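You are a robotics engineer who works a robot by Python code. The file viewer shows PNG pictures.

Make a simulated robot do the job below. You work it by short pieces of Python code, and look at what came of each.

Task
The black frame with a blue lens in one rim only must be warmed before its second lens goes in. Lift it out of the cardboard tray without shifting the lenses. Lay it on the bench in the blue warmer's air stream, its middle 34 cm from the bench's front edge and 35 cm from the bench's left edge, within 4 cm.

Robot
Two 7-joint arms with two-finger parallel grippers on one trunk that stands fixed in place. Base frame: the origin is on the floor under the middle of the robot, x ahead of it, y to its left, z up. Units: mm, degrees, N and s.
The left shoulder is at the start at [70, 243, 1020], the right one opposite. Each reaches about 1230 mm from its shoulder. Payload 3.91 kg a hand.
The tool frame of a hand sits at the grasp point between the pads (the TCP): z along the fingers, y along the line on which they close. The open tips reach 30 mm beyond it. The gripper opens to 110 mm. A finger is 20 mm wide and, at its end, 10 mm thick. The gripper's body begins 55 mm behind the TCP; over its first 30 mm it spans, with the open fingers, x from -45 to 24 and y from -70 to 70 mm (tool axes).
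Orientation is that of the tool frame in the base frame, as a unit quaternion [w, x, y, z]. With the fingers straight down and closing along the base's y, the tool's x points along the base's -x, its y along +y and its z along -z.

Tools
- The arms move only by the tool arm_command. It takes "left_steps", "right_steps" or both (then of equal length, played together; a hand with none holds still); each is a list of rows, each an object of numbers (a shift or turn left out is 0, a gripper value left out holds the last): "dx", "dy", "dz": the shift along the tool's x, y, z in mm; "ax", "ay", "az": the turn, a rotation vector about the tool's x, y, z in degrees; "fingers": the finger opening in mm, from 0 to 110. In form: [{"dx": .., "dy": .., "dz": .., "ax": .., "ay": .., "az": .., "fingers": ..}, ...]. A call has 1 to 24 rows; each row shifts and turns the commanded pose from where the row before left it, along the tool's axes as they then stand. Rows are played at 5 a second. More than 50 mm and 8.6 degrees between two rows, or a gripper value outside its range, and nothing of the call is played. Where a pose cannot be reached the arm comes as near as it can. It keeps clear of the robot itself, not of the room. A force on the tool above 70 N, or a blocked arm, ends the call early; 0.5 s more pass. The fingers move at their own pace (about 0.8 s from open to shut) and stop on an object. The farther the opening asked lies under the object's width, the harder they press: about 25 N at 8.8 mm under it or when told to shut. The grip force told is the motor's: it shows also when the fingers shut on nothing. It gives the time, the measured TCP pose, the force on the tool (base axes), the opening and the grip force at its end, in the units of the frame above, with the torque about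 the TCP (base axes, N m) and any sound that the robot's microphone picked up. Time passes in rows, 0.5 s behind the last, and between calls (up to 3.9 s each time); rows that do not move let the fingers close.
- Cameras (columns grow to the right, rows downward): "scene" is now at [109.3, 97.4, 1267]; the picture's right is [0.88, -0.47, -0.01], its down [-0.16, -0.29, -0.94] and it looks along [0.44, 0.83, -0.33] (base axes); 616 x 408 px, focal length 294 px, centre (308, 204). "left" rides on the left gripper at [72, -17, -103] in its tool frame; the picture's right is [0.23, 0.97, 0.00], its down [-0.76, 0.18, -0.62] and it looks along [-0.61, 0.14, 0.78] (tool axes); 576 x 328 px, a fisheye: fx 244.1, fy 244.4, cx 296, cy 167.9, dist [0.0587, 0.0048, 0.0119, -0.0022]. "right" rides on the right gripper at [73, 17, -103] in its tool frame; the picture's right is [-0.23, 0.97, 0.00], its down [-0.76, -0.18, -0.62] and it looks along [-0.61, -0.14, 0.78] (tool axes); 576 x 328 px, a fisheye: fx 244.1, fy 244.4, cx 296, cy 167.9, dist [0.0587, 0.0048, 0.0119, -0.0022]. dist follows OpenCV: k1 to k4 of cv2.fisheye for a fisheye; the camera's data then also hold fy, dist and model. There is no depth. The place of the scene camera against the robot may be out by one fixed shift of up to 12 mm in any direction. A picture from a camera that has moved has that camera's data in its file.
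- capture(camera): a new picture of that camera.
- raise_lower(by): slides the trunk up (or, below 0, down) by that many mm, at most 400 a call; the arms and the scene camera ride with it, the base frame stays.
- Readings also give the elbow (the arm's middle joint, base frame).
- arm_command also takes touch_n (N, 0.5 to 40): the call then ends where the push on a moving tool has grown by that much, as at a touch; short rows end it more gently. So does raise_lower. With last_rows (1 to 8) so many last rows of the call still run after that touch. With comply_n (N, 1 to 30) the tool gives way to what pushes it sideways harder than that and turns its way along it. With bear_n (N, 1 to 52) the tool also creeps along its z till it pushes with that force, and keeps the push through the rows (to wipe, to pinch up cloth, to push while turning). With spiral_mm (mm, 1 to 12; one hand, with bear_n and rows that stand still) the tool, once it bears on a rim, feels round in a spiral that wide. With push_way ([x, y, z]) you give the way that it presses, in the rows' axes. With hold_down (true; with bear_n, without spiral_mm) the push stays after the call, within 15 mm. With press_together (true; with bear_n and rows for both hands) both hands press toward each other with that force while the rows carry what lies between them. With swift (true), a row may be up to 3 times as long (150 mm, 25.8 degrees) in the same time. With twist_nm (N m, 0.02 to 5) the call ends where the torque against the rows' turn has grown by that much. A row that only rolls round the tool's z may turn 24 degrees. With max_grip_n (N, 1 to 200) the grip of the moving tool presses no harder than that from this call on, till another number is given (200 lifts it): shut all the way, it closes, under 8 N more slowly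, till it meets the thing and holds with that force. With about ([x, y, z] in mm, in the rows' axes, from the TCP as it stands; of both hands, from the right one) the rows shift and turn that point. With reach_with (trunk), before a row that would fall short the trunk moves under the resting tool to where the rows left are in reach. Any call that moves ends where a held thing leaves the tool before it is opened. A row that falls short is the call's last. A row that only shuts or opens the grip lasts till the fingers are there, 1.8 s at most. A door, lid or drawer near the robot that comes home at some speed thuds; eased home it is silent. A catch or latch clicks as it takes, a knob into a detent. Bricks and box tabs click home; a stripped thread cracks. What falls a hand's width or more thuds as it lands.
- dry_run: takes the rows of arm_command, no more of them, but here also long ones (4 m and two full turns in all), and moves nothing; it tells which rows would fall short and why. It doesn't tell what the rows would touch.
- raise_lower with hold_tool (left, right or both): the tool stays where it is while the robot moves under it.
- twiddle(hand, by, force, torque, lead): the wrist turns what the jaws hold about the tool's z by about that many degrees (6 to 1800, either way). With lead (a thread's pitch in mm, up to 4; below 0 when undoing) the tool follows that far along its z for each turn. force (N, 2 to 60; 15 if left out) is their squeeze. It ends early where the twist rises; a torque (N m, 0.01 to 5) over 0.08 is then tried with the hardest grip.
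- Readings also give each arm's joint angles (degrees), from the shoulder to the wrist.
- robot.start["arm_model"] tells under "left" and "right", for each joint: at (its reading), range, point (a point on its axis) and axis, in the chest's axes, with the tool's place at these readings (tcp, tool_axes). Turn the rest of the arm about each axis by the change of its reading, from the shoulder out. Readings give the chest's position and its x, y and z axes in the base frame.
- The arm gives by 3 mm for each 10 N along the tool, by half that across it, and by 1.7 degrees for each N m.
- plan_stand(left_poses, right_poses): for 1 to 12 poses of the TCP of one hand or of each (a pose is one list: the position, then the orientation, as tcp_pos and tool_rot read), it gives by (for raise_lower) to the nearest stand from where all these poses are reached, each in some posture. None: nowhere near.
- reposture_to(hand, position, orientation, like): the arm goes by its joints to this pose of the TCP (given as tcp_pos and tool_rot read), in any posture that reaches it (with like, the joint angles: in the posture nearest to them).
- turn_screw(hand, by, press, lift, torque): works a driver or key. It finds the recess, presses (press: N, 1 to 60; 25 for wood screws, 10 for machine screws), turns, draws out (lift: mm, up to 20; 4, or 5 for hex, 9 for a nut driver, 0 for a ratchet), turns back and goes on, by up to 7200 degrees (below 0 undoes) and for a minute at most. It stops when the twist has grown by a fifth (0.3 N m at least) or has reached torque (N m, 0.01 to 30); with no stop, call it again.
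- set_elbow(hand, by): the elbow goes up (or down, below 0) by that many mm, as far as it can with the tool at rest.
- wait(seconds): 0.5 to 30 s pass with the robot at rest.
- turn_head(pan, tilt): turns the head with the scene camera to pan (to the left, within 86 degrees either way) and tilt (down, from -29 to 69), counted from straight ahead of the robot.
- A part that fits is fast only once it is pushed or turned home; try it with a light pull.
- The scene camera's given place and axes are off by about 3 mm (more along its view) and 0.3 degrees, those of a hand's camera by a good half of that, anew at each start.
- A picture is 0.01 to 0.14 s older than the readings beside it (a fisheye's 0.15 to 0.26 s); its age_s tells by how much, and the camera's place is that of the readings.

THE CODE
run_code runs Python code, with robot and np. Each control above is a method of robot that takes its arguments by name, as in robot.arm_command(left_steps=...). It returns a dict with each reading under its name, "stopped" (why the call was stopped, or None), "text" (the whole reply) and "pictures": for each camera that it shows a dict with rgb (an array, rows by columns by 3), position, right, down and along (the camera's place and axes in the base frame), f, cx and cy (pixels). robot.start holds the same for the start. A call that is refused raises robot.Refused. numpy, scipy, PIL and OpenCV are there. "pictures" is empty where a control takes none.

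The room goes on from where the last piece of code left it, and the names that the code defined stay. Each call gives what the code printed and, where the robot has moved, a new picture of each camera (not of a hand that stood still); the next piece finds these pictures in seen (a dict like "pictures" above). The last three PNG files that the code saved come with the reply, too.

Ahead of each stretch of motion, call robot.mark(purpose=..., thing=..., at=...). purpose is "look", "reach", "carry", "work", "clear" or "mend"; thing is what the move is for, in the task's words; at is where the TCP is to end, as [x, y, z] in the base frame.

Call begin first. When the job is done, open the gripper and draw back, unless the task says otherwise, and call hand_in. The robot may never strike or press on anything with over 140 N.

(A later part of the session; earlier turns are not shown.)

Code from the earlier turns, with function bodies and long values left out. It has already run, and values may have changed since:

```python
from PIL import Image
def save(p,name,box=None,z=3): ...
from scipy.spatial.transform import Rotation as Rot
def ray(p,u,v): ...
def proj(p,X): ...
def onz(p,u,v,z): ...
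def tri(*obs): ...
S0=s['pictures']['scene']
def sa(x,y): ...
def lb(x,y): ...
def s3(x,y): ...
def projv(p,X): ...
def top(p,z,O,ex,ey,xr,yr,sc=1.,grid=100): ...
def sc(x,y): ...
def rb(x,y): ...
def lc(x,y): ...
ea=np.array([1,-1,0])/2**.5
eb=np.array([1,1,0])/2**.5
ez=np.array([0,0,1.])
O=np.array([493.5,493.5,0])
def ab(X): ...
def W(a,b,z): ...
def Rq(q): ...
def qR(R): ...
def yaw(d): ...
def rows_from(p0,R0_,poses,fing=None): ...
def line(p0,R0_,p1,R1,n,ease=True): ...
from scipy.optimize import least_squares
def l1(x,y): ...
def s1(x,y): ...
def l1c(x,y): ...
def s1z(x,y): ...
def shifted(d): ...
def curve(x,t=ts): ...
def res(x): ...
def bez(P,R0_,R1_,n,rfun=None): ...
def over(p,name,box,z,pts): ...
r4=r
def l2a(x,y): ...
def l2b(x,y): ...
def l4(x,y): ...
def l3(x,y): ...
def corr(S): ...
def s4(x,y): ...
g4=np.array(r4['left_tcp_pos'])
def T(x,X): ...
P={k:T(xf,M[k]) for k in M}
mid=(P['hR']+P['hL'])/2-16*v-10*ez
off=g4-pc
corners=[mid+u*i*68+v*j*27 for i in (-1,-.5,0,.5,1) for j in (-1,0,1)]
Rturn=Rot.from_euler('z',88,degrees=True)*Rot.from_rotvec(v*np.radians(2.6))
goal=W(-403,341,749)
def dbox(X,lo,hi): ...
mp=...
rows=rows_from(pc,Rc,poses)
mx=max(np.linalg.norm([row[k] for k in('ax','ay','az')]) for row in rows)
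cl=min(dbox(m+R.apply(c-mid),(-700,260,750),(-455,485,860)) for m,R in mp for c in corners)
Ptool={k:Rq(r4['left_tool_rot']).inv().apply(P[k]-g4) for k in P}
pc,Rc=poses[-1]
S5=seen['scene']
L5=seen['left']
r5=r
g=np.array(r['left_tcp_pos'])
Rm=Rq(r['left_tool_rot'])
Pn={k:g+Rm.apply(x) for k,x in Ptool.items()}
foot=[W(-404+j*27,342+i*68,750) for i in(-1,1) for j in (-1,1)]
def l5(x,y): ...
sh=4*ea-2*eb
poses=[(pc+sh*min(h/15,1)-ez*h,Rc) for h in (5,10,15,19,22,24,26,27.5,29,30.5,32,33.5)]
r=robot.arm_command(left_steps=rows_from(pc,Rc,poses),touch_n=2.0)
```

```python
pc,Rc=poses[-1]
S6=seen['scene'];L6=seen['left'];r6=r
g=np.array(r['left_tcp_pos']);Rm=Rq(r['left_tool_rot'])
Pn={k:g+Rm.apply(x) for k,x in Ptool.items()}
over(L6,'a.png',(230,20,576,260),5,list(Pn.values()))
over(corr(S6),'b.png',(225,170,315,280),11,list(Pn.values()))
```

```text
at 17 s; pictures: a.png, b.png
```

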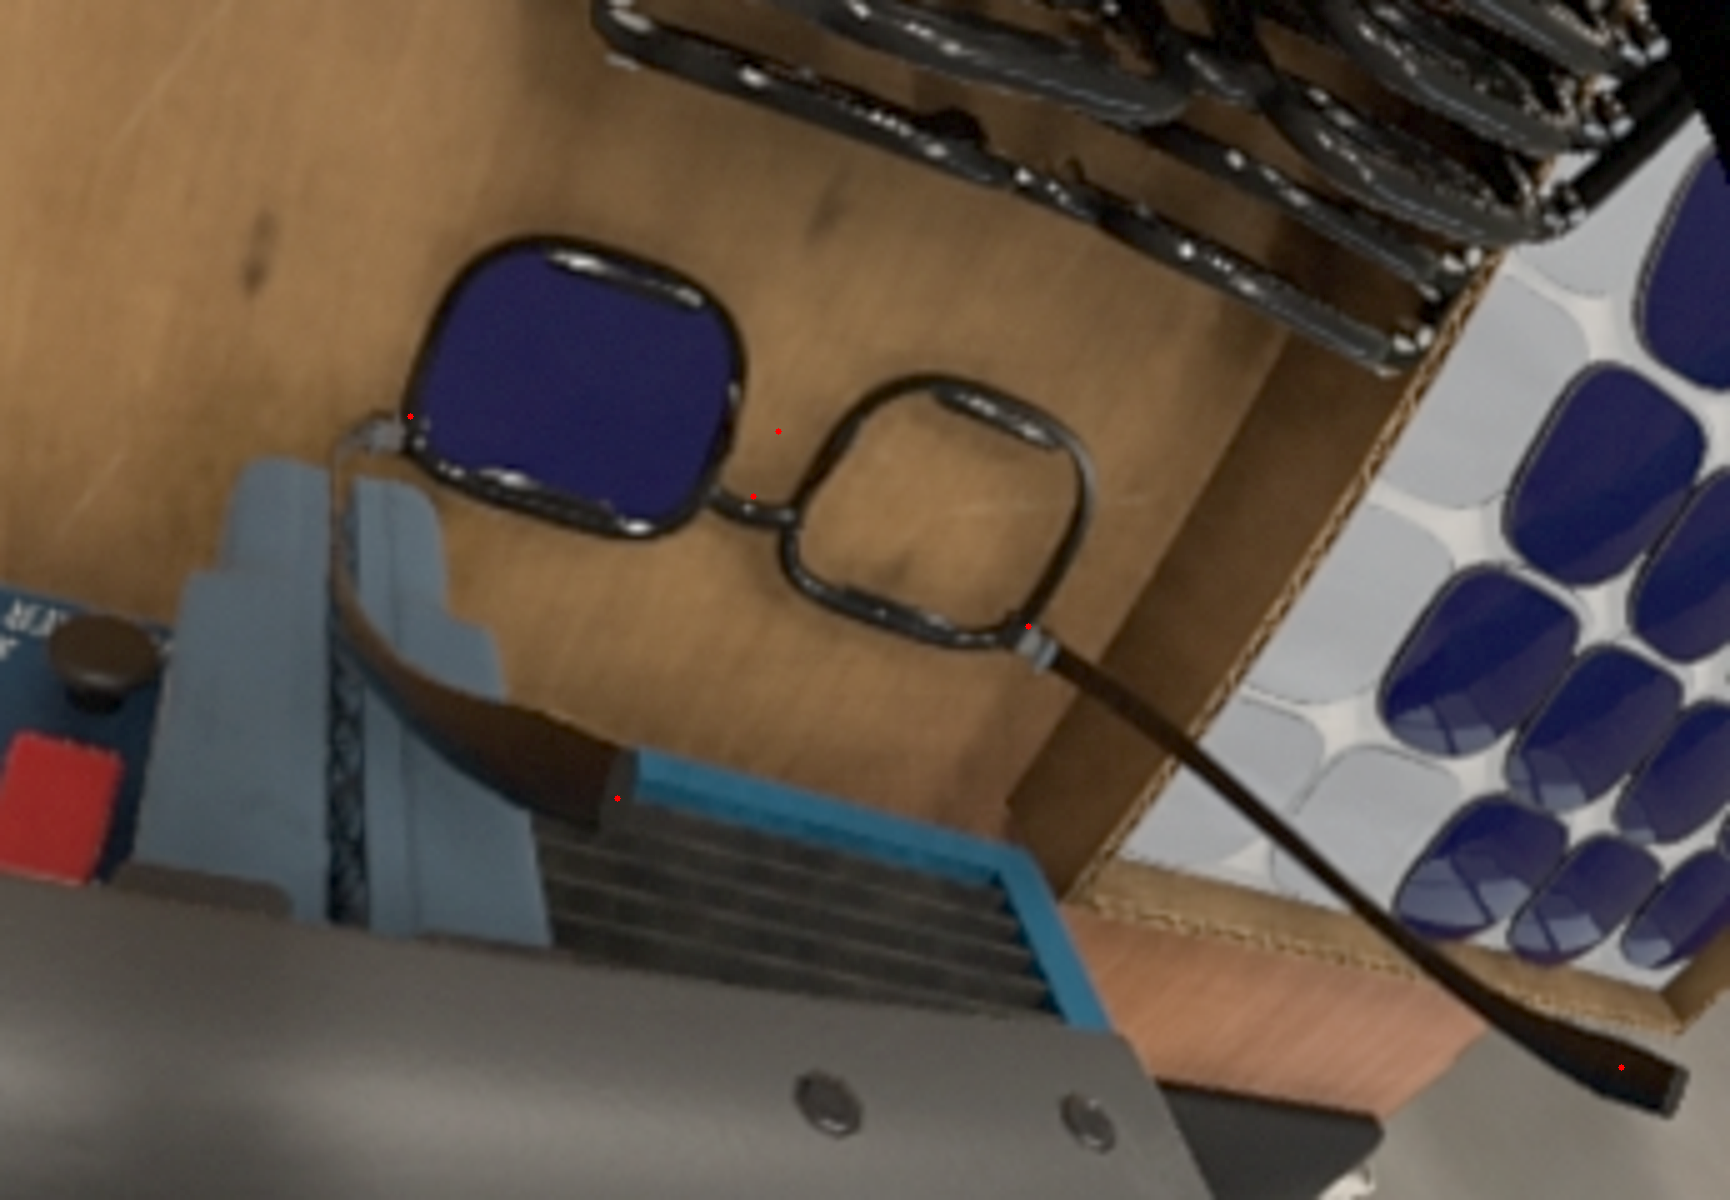

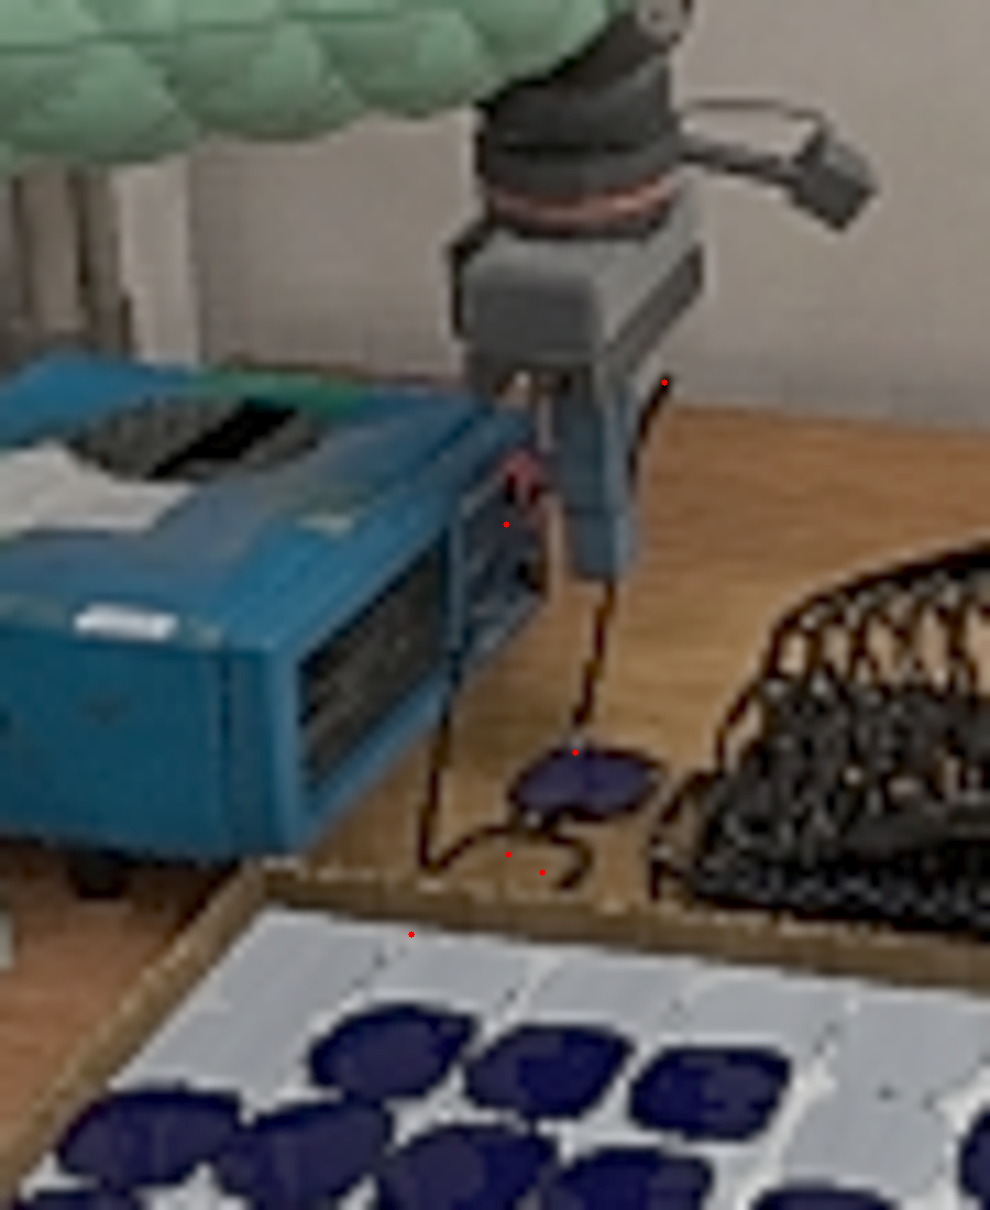

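```python
def l6(x,y): return (L6,230+x/5-.5,20+y/5-.5)
def s6(x,y,S=None): return (corr(S or S6),225+x/11-.5,170+y/11-.5)
o5=dict(hR=[l5(390,422),s6(566,664,S5)],tR=[l5(570,798),s6(648,290,S5)],br=[l5(741,496)],hL=[l5(1012,622),s6(402,833,S5)],tL=[l5(1610,1058),s6(495,415,S5)])
o6=dict(hR=[l6(386,436),s6(580,738)],tR=[l6(620,792),s6(668,378)],br=[l6(750,515)],hL=[l6(1038,650),s6(428,872)],tL=[l6(1678,1094),s6(518,474)])
for nm,o in (('5',o5),('6',o6)):
    for k,v_ in o.items():
        if len(v_)>1: X,e=tri(*v_);print(nm,k,ab(X),e)
    rr=r5 if nm=='5' else r6
    g=np.array(rr['left_tcp_pos']);Rm=Rq(rr['left_tool_rot'])
    Pn={k:g+Rm.apply(x) for k,x in Ptool.items()}
    TT=lambda x,X:Rot.from_rotvec(x[:3],degrees=True).apply(X-g)+g+x[3:]
    f=least_squares(lambda x:np.concatenate([proj(p,TT(x,Pn[k]))-(u_,v_) for k in o for p,u_,v_ in o[k]]),np.zeros(6))
    print('rot',f.x[:3]@ea,f.x[:3]@eb,f.x[2],f.x[3:],f.fun.round(1))
    print({k:ab(TT(f.x,Pn[k])).tolist() for k in Pn})
```

```text
5 hR [-423.   412.8  784.8] [np.float64(1.3), np.float64(1.3)]
5 tR [-384.5  410.1  929.4] [np.float64(0.3), np.float64(0.3)]
5 hL [-422.6  279.4  783.5] [np.float64(0.3), np.float64(0.3)]
5 tL [-384.2  283.9  928.2] [np.float64(0.4), np.float64(0.4)]
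rot 0.3367656459625969 0.38016965382846307 0.624844870079156 [-1.62254328  1.69667105 -1.26481967] [ 0.2 -0.2 -0.5 -0.2 -0.  -0.   0.1 -0.4 -0.9 -0.   0.7  0.1 -0.4  0.4
  0.1  0.1 -0.1  0.5]
{'hR': [-423.8, 412.5, 785.2], 'tR': [-383.9, 410.5, 930.7], 'br': [-420.0, 345.2, 778.2], 'hL': [-423.2, 277.6, 782.4], 'tL': [-384.3, 282.3, 927.3], 'mid': [-407.6, 344.8, 773.7]}
6 hR [-418.6  412.   756.9] [np.float64(1.5), np.float64(1.5)]
6 tR [-376.7  407.4  899.3] [np.float64(0.2), np.float64(0.2)]
6 hL [-415.   282.3  768.9] [np.float64(0.5), np.float64(0.5)]
6 tL [-376.5  286.6  906.8] [np.float64(3.2), np.float64(3.2)]
rot -0.28231318002839906 2.2476348814961047 -0.431704850758376 [ 5.12125013 -0.20165359  8.4128554 ] [ 1.3 -0.9 -0.2 -1.  -0.4  0.2  1.4 -1.6 -0.4  0.3 -1.2  0.4 -1.5  2.9
  0.8  0.   0.6  2.1]
{'hR': [-417.2, 411.2, 761.1], 'tR': [-372.3, 410.2, 905.2], 'br': [-414.8, 343.8, 754.9], 'hL': [-419.1, 276.4, 760.0], 'tL': [-375.2, 281.9, 903.4], 'mid': [-402.6, 343.1, 749.9]}
at 17 s; pictures: none, as the robot has not moved
```

```python
pend=pc+ez*190
robot.mark(purpose='clear',thing='black frame with one blue lens',at=[float(x) for x in pend])
hs=[2,4,4,8,18,36,62,94,128,158,180,190]
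poses=[(pc+ez*h,Rc) for h in hs]
rows=rows_from(pc,Rc,poses)
rows[2]={'fingers':36}
r=robot.arm_command(left_steps=rows)
pc,Rc=poses[-1]
print(r['text'],ab(r['left_tcp_pos']))
```

```text
t: 20.6
left_tcp_pos: [498.1, 1077.8, 1038.4]
left_tool_rot: [-0.029, 0.932, -0.361, 0.009]
left_ft_force: [0.2, 0.3, -0.3]
left_wrist_torque: [0.0, 0.02, -0.01]
left_opening: 35.8
left_grasp_force: 0.2
left_joint angles: [9.8, 103.0, -5.5, 58.8, 97.6, -96.5, 105.4]
left_elbow: [85.1, 771.4, 1142.0]
right_tcp_pos: [733.8, 7.0, 1064.2]
right_tool_rot: [-0.001, 0.0, 1.0, -0.001]
right_ft_force: [-1.2, 0.3, 0.8]
right_wrist_torque: [0.0, -0.03, 0.01]
right_opening: 110.2
right_grasp_force: 0.0
right_joint angles: [90.7, 23.2, -64.4, 98.0, 94.2, -115.3, 75.8]
right_elbow: [580.3, -423.3, 1041.4]
left joints allow a turn about the tool's z of: [270.0, -70.0]
trunk travel left (down, up): [-465.0, 475.0]
chest position: [8.0, 6.3, 1018.2]
chest axes: [[1.0, -0.0001, -0.0076], [0.0001, 1.0, -0.0053], [0.0076, 0.0053, 1.0]]
head pan, tilt: [61.9, 19.0] [-409.9  416.4 1038.4]
at 21 s; pictures: scene, left
```

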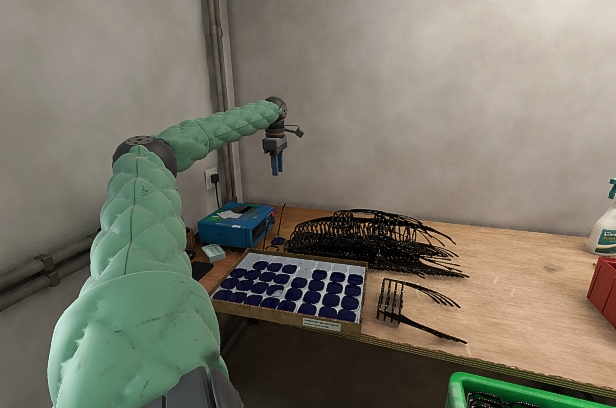

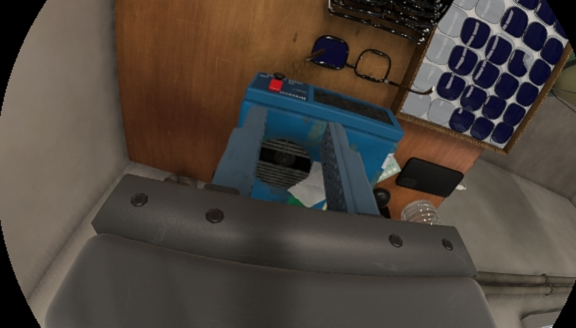

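```python
S7=seen['scene'];L7=seen['left']
im=top(L7,751,O,ea[:2],eb[:2],(-820,-150),(-60,820),1.5,50)
Image.fromarray((255*(im/255.)**.7).astype(np.uint8)).save('a.png')
ims=[top(corr(p),770,O,ea[:2],eb[:2],(-520,0),(-40,480),1.6,50) for p in (S0,S7)]
Image.fromarray(np.hstack(ims)).save('b.png')
over(L7,'c.png',(240,0,460,140),7,[])
print('left edge',[ab(onz(L7,*q,751)) for q in [(129,160),(165,171),(205,181)]])
print('front edge',[ab(onz(L7,*q,751)) for q in [(479,153),(466,173)]])
print('rims',[ab(onz(L7,*q,754)) for q in [(330,52),(373,66)]])
```

```text
left edge [array([-745.8,  762.1,  751. ]), array([-747.4,  661. ,  751. ]), array([-743.8,  558.8,  751. ])]
front edge [array([-476.1,    6.2,  751. ]), array([-532.3,   -0. ,  751. ])]
rims [array([-402.9,  382.4,  754. ]), array([-401.1,  309.9,  754. ])]
at 21 s; pictures: a.png, b.png, c.png
```

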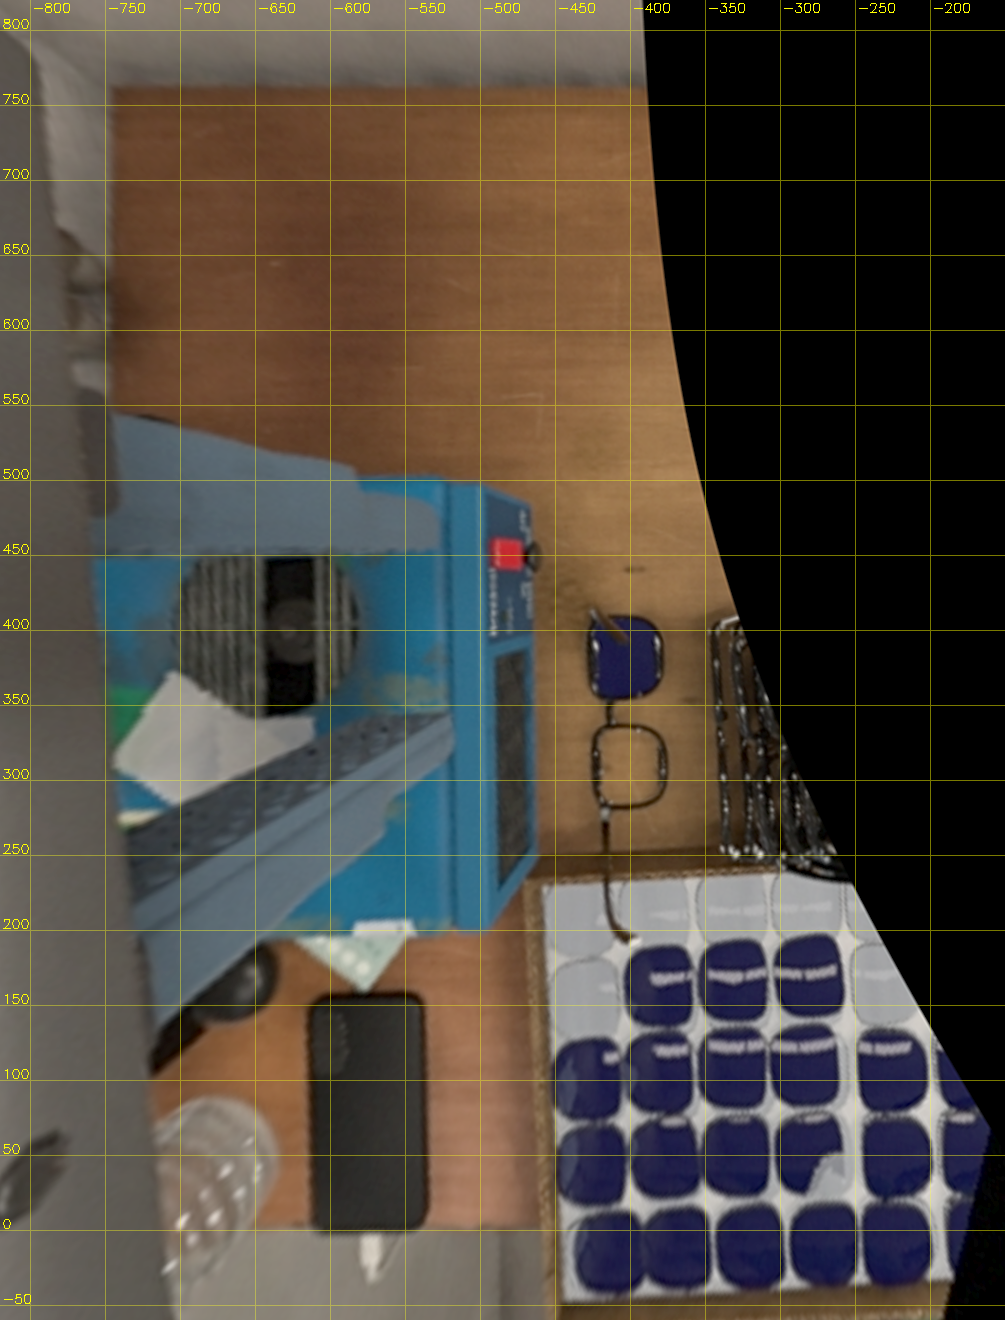

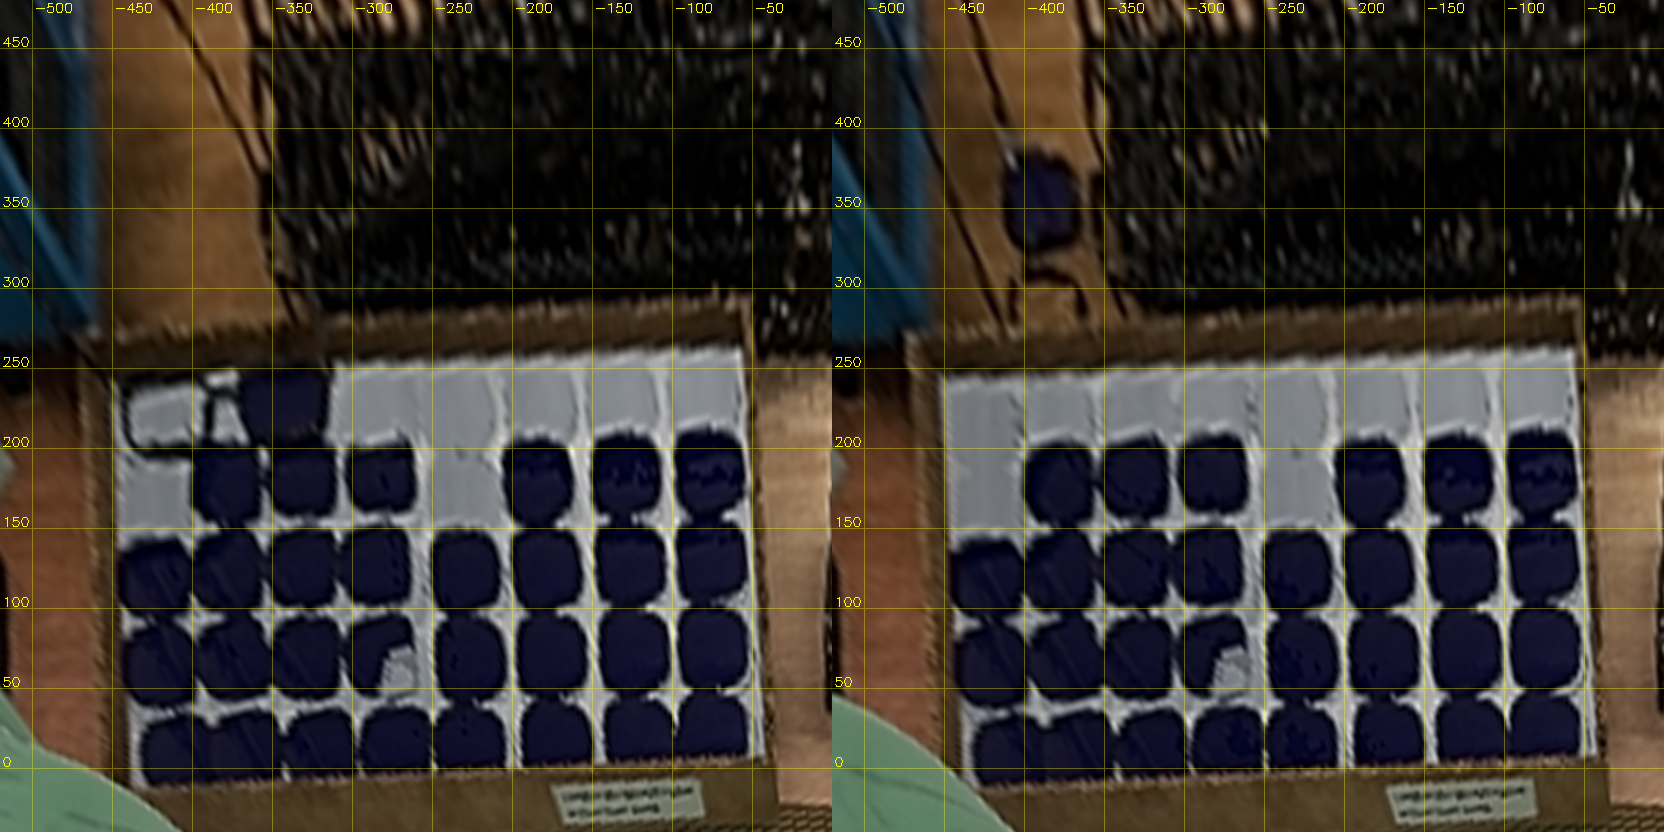

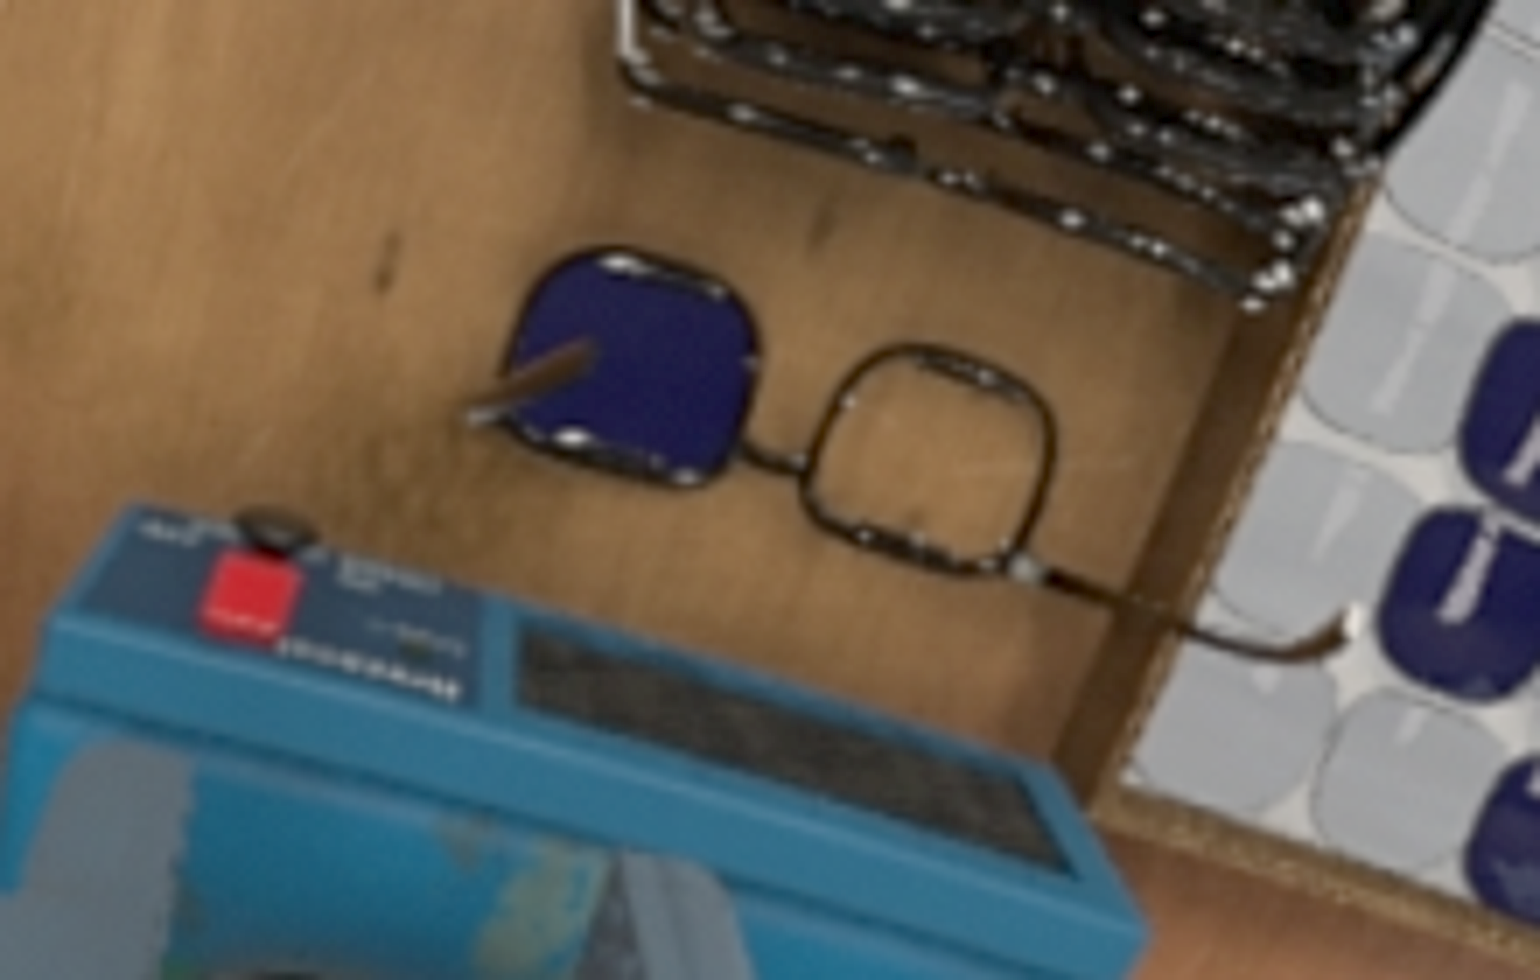

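Request:
hand_in()

```text
Handed in.
```

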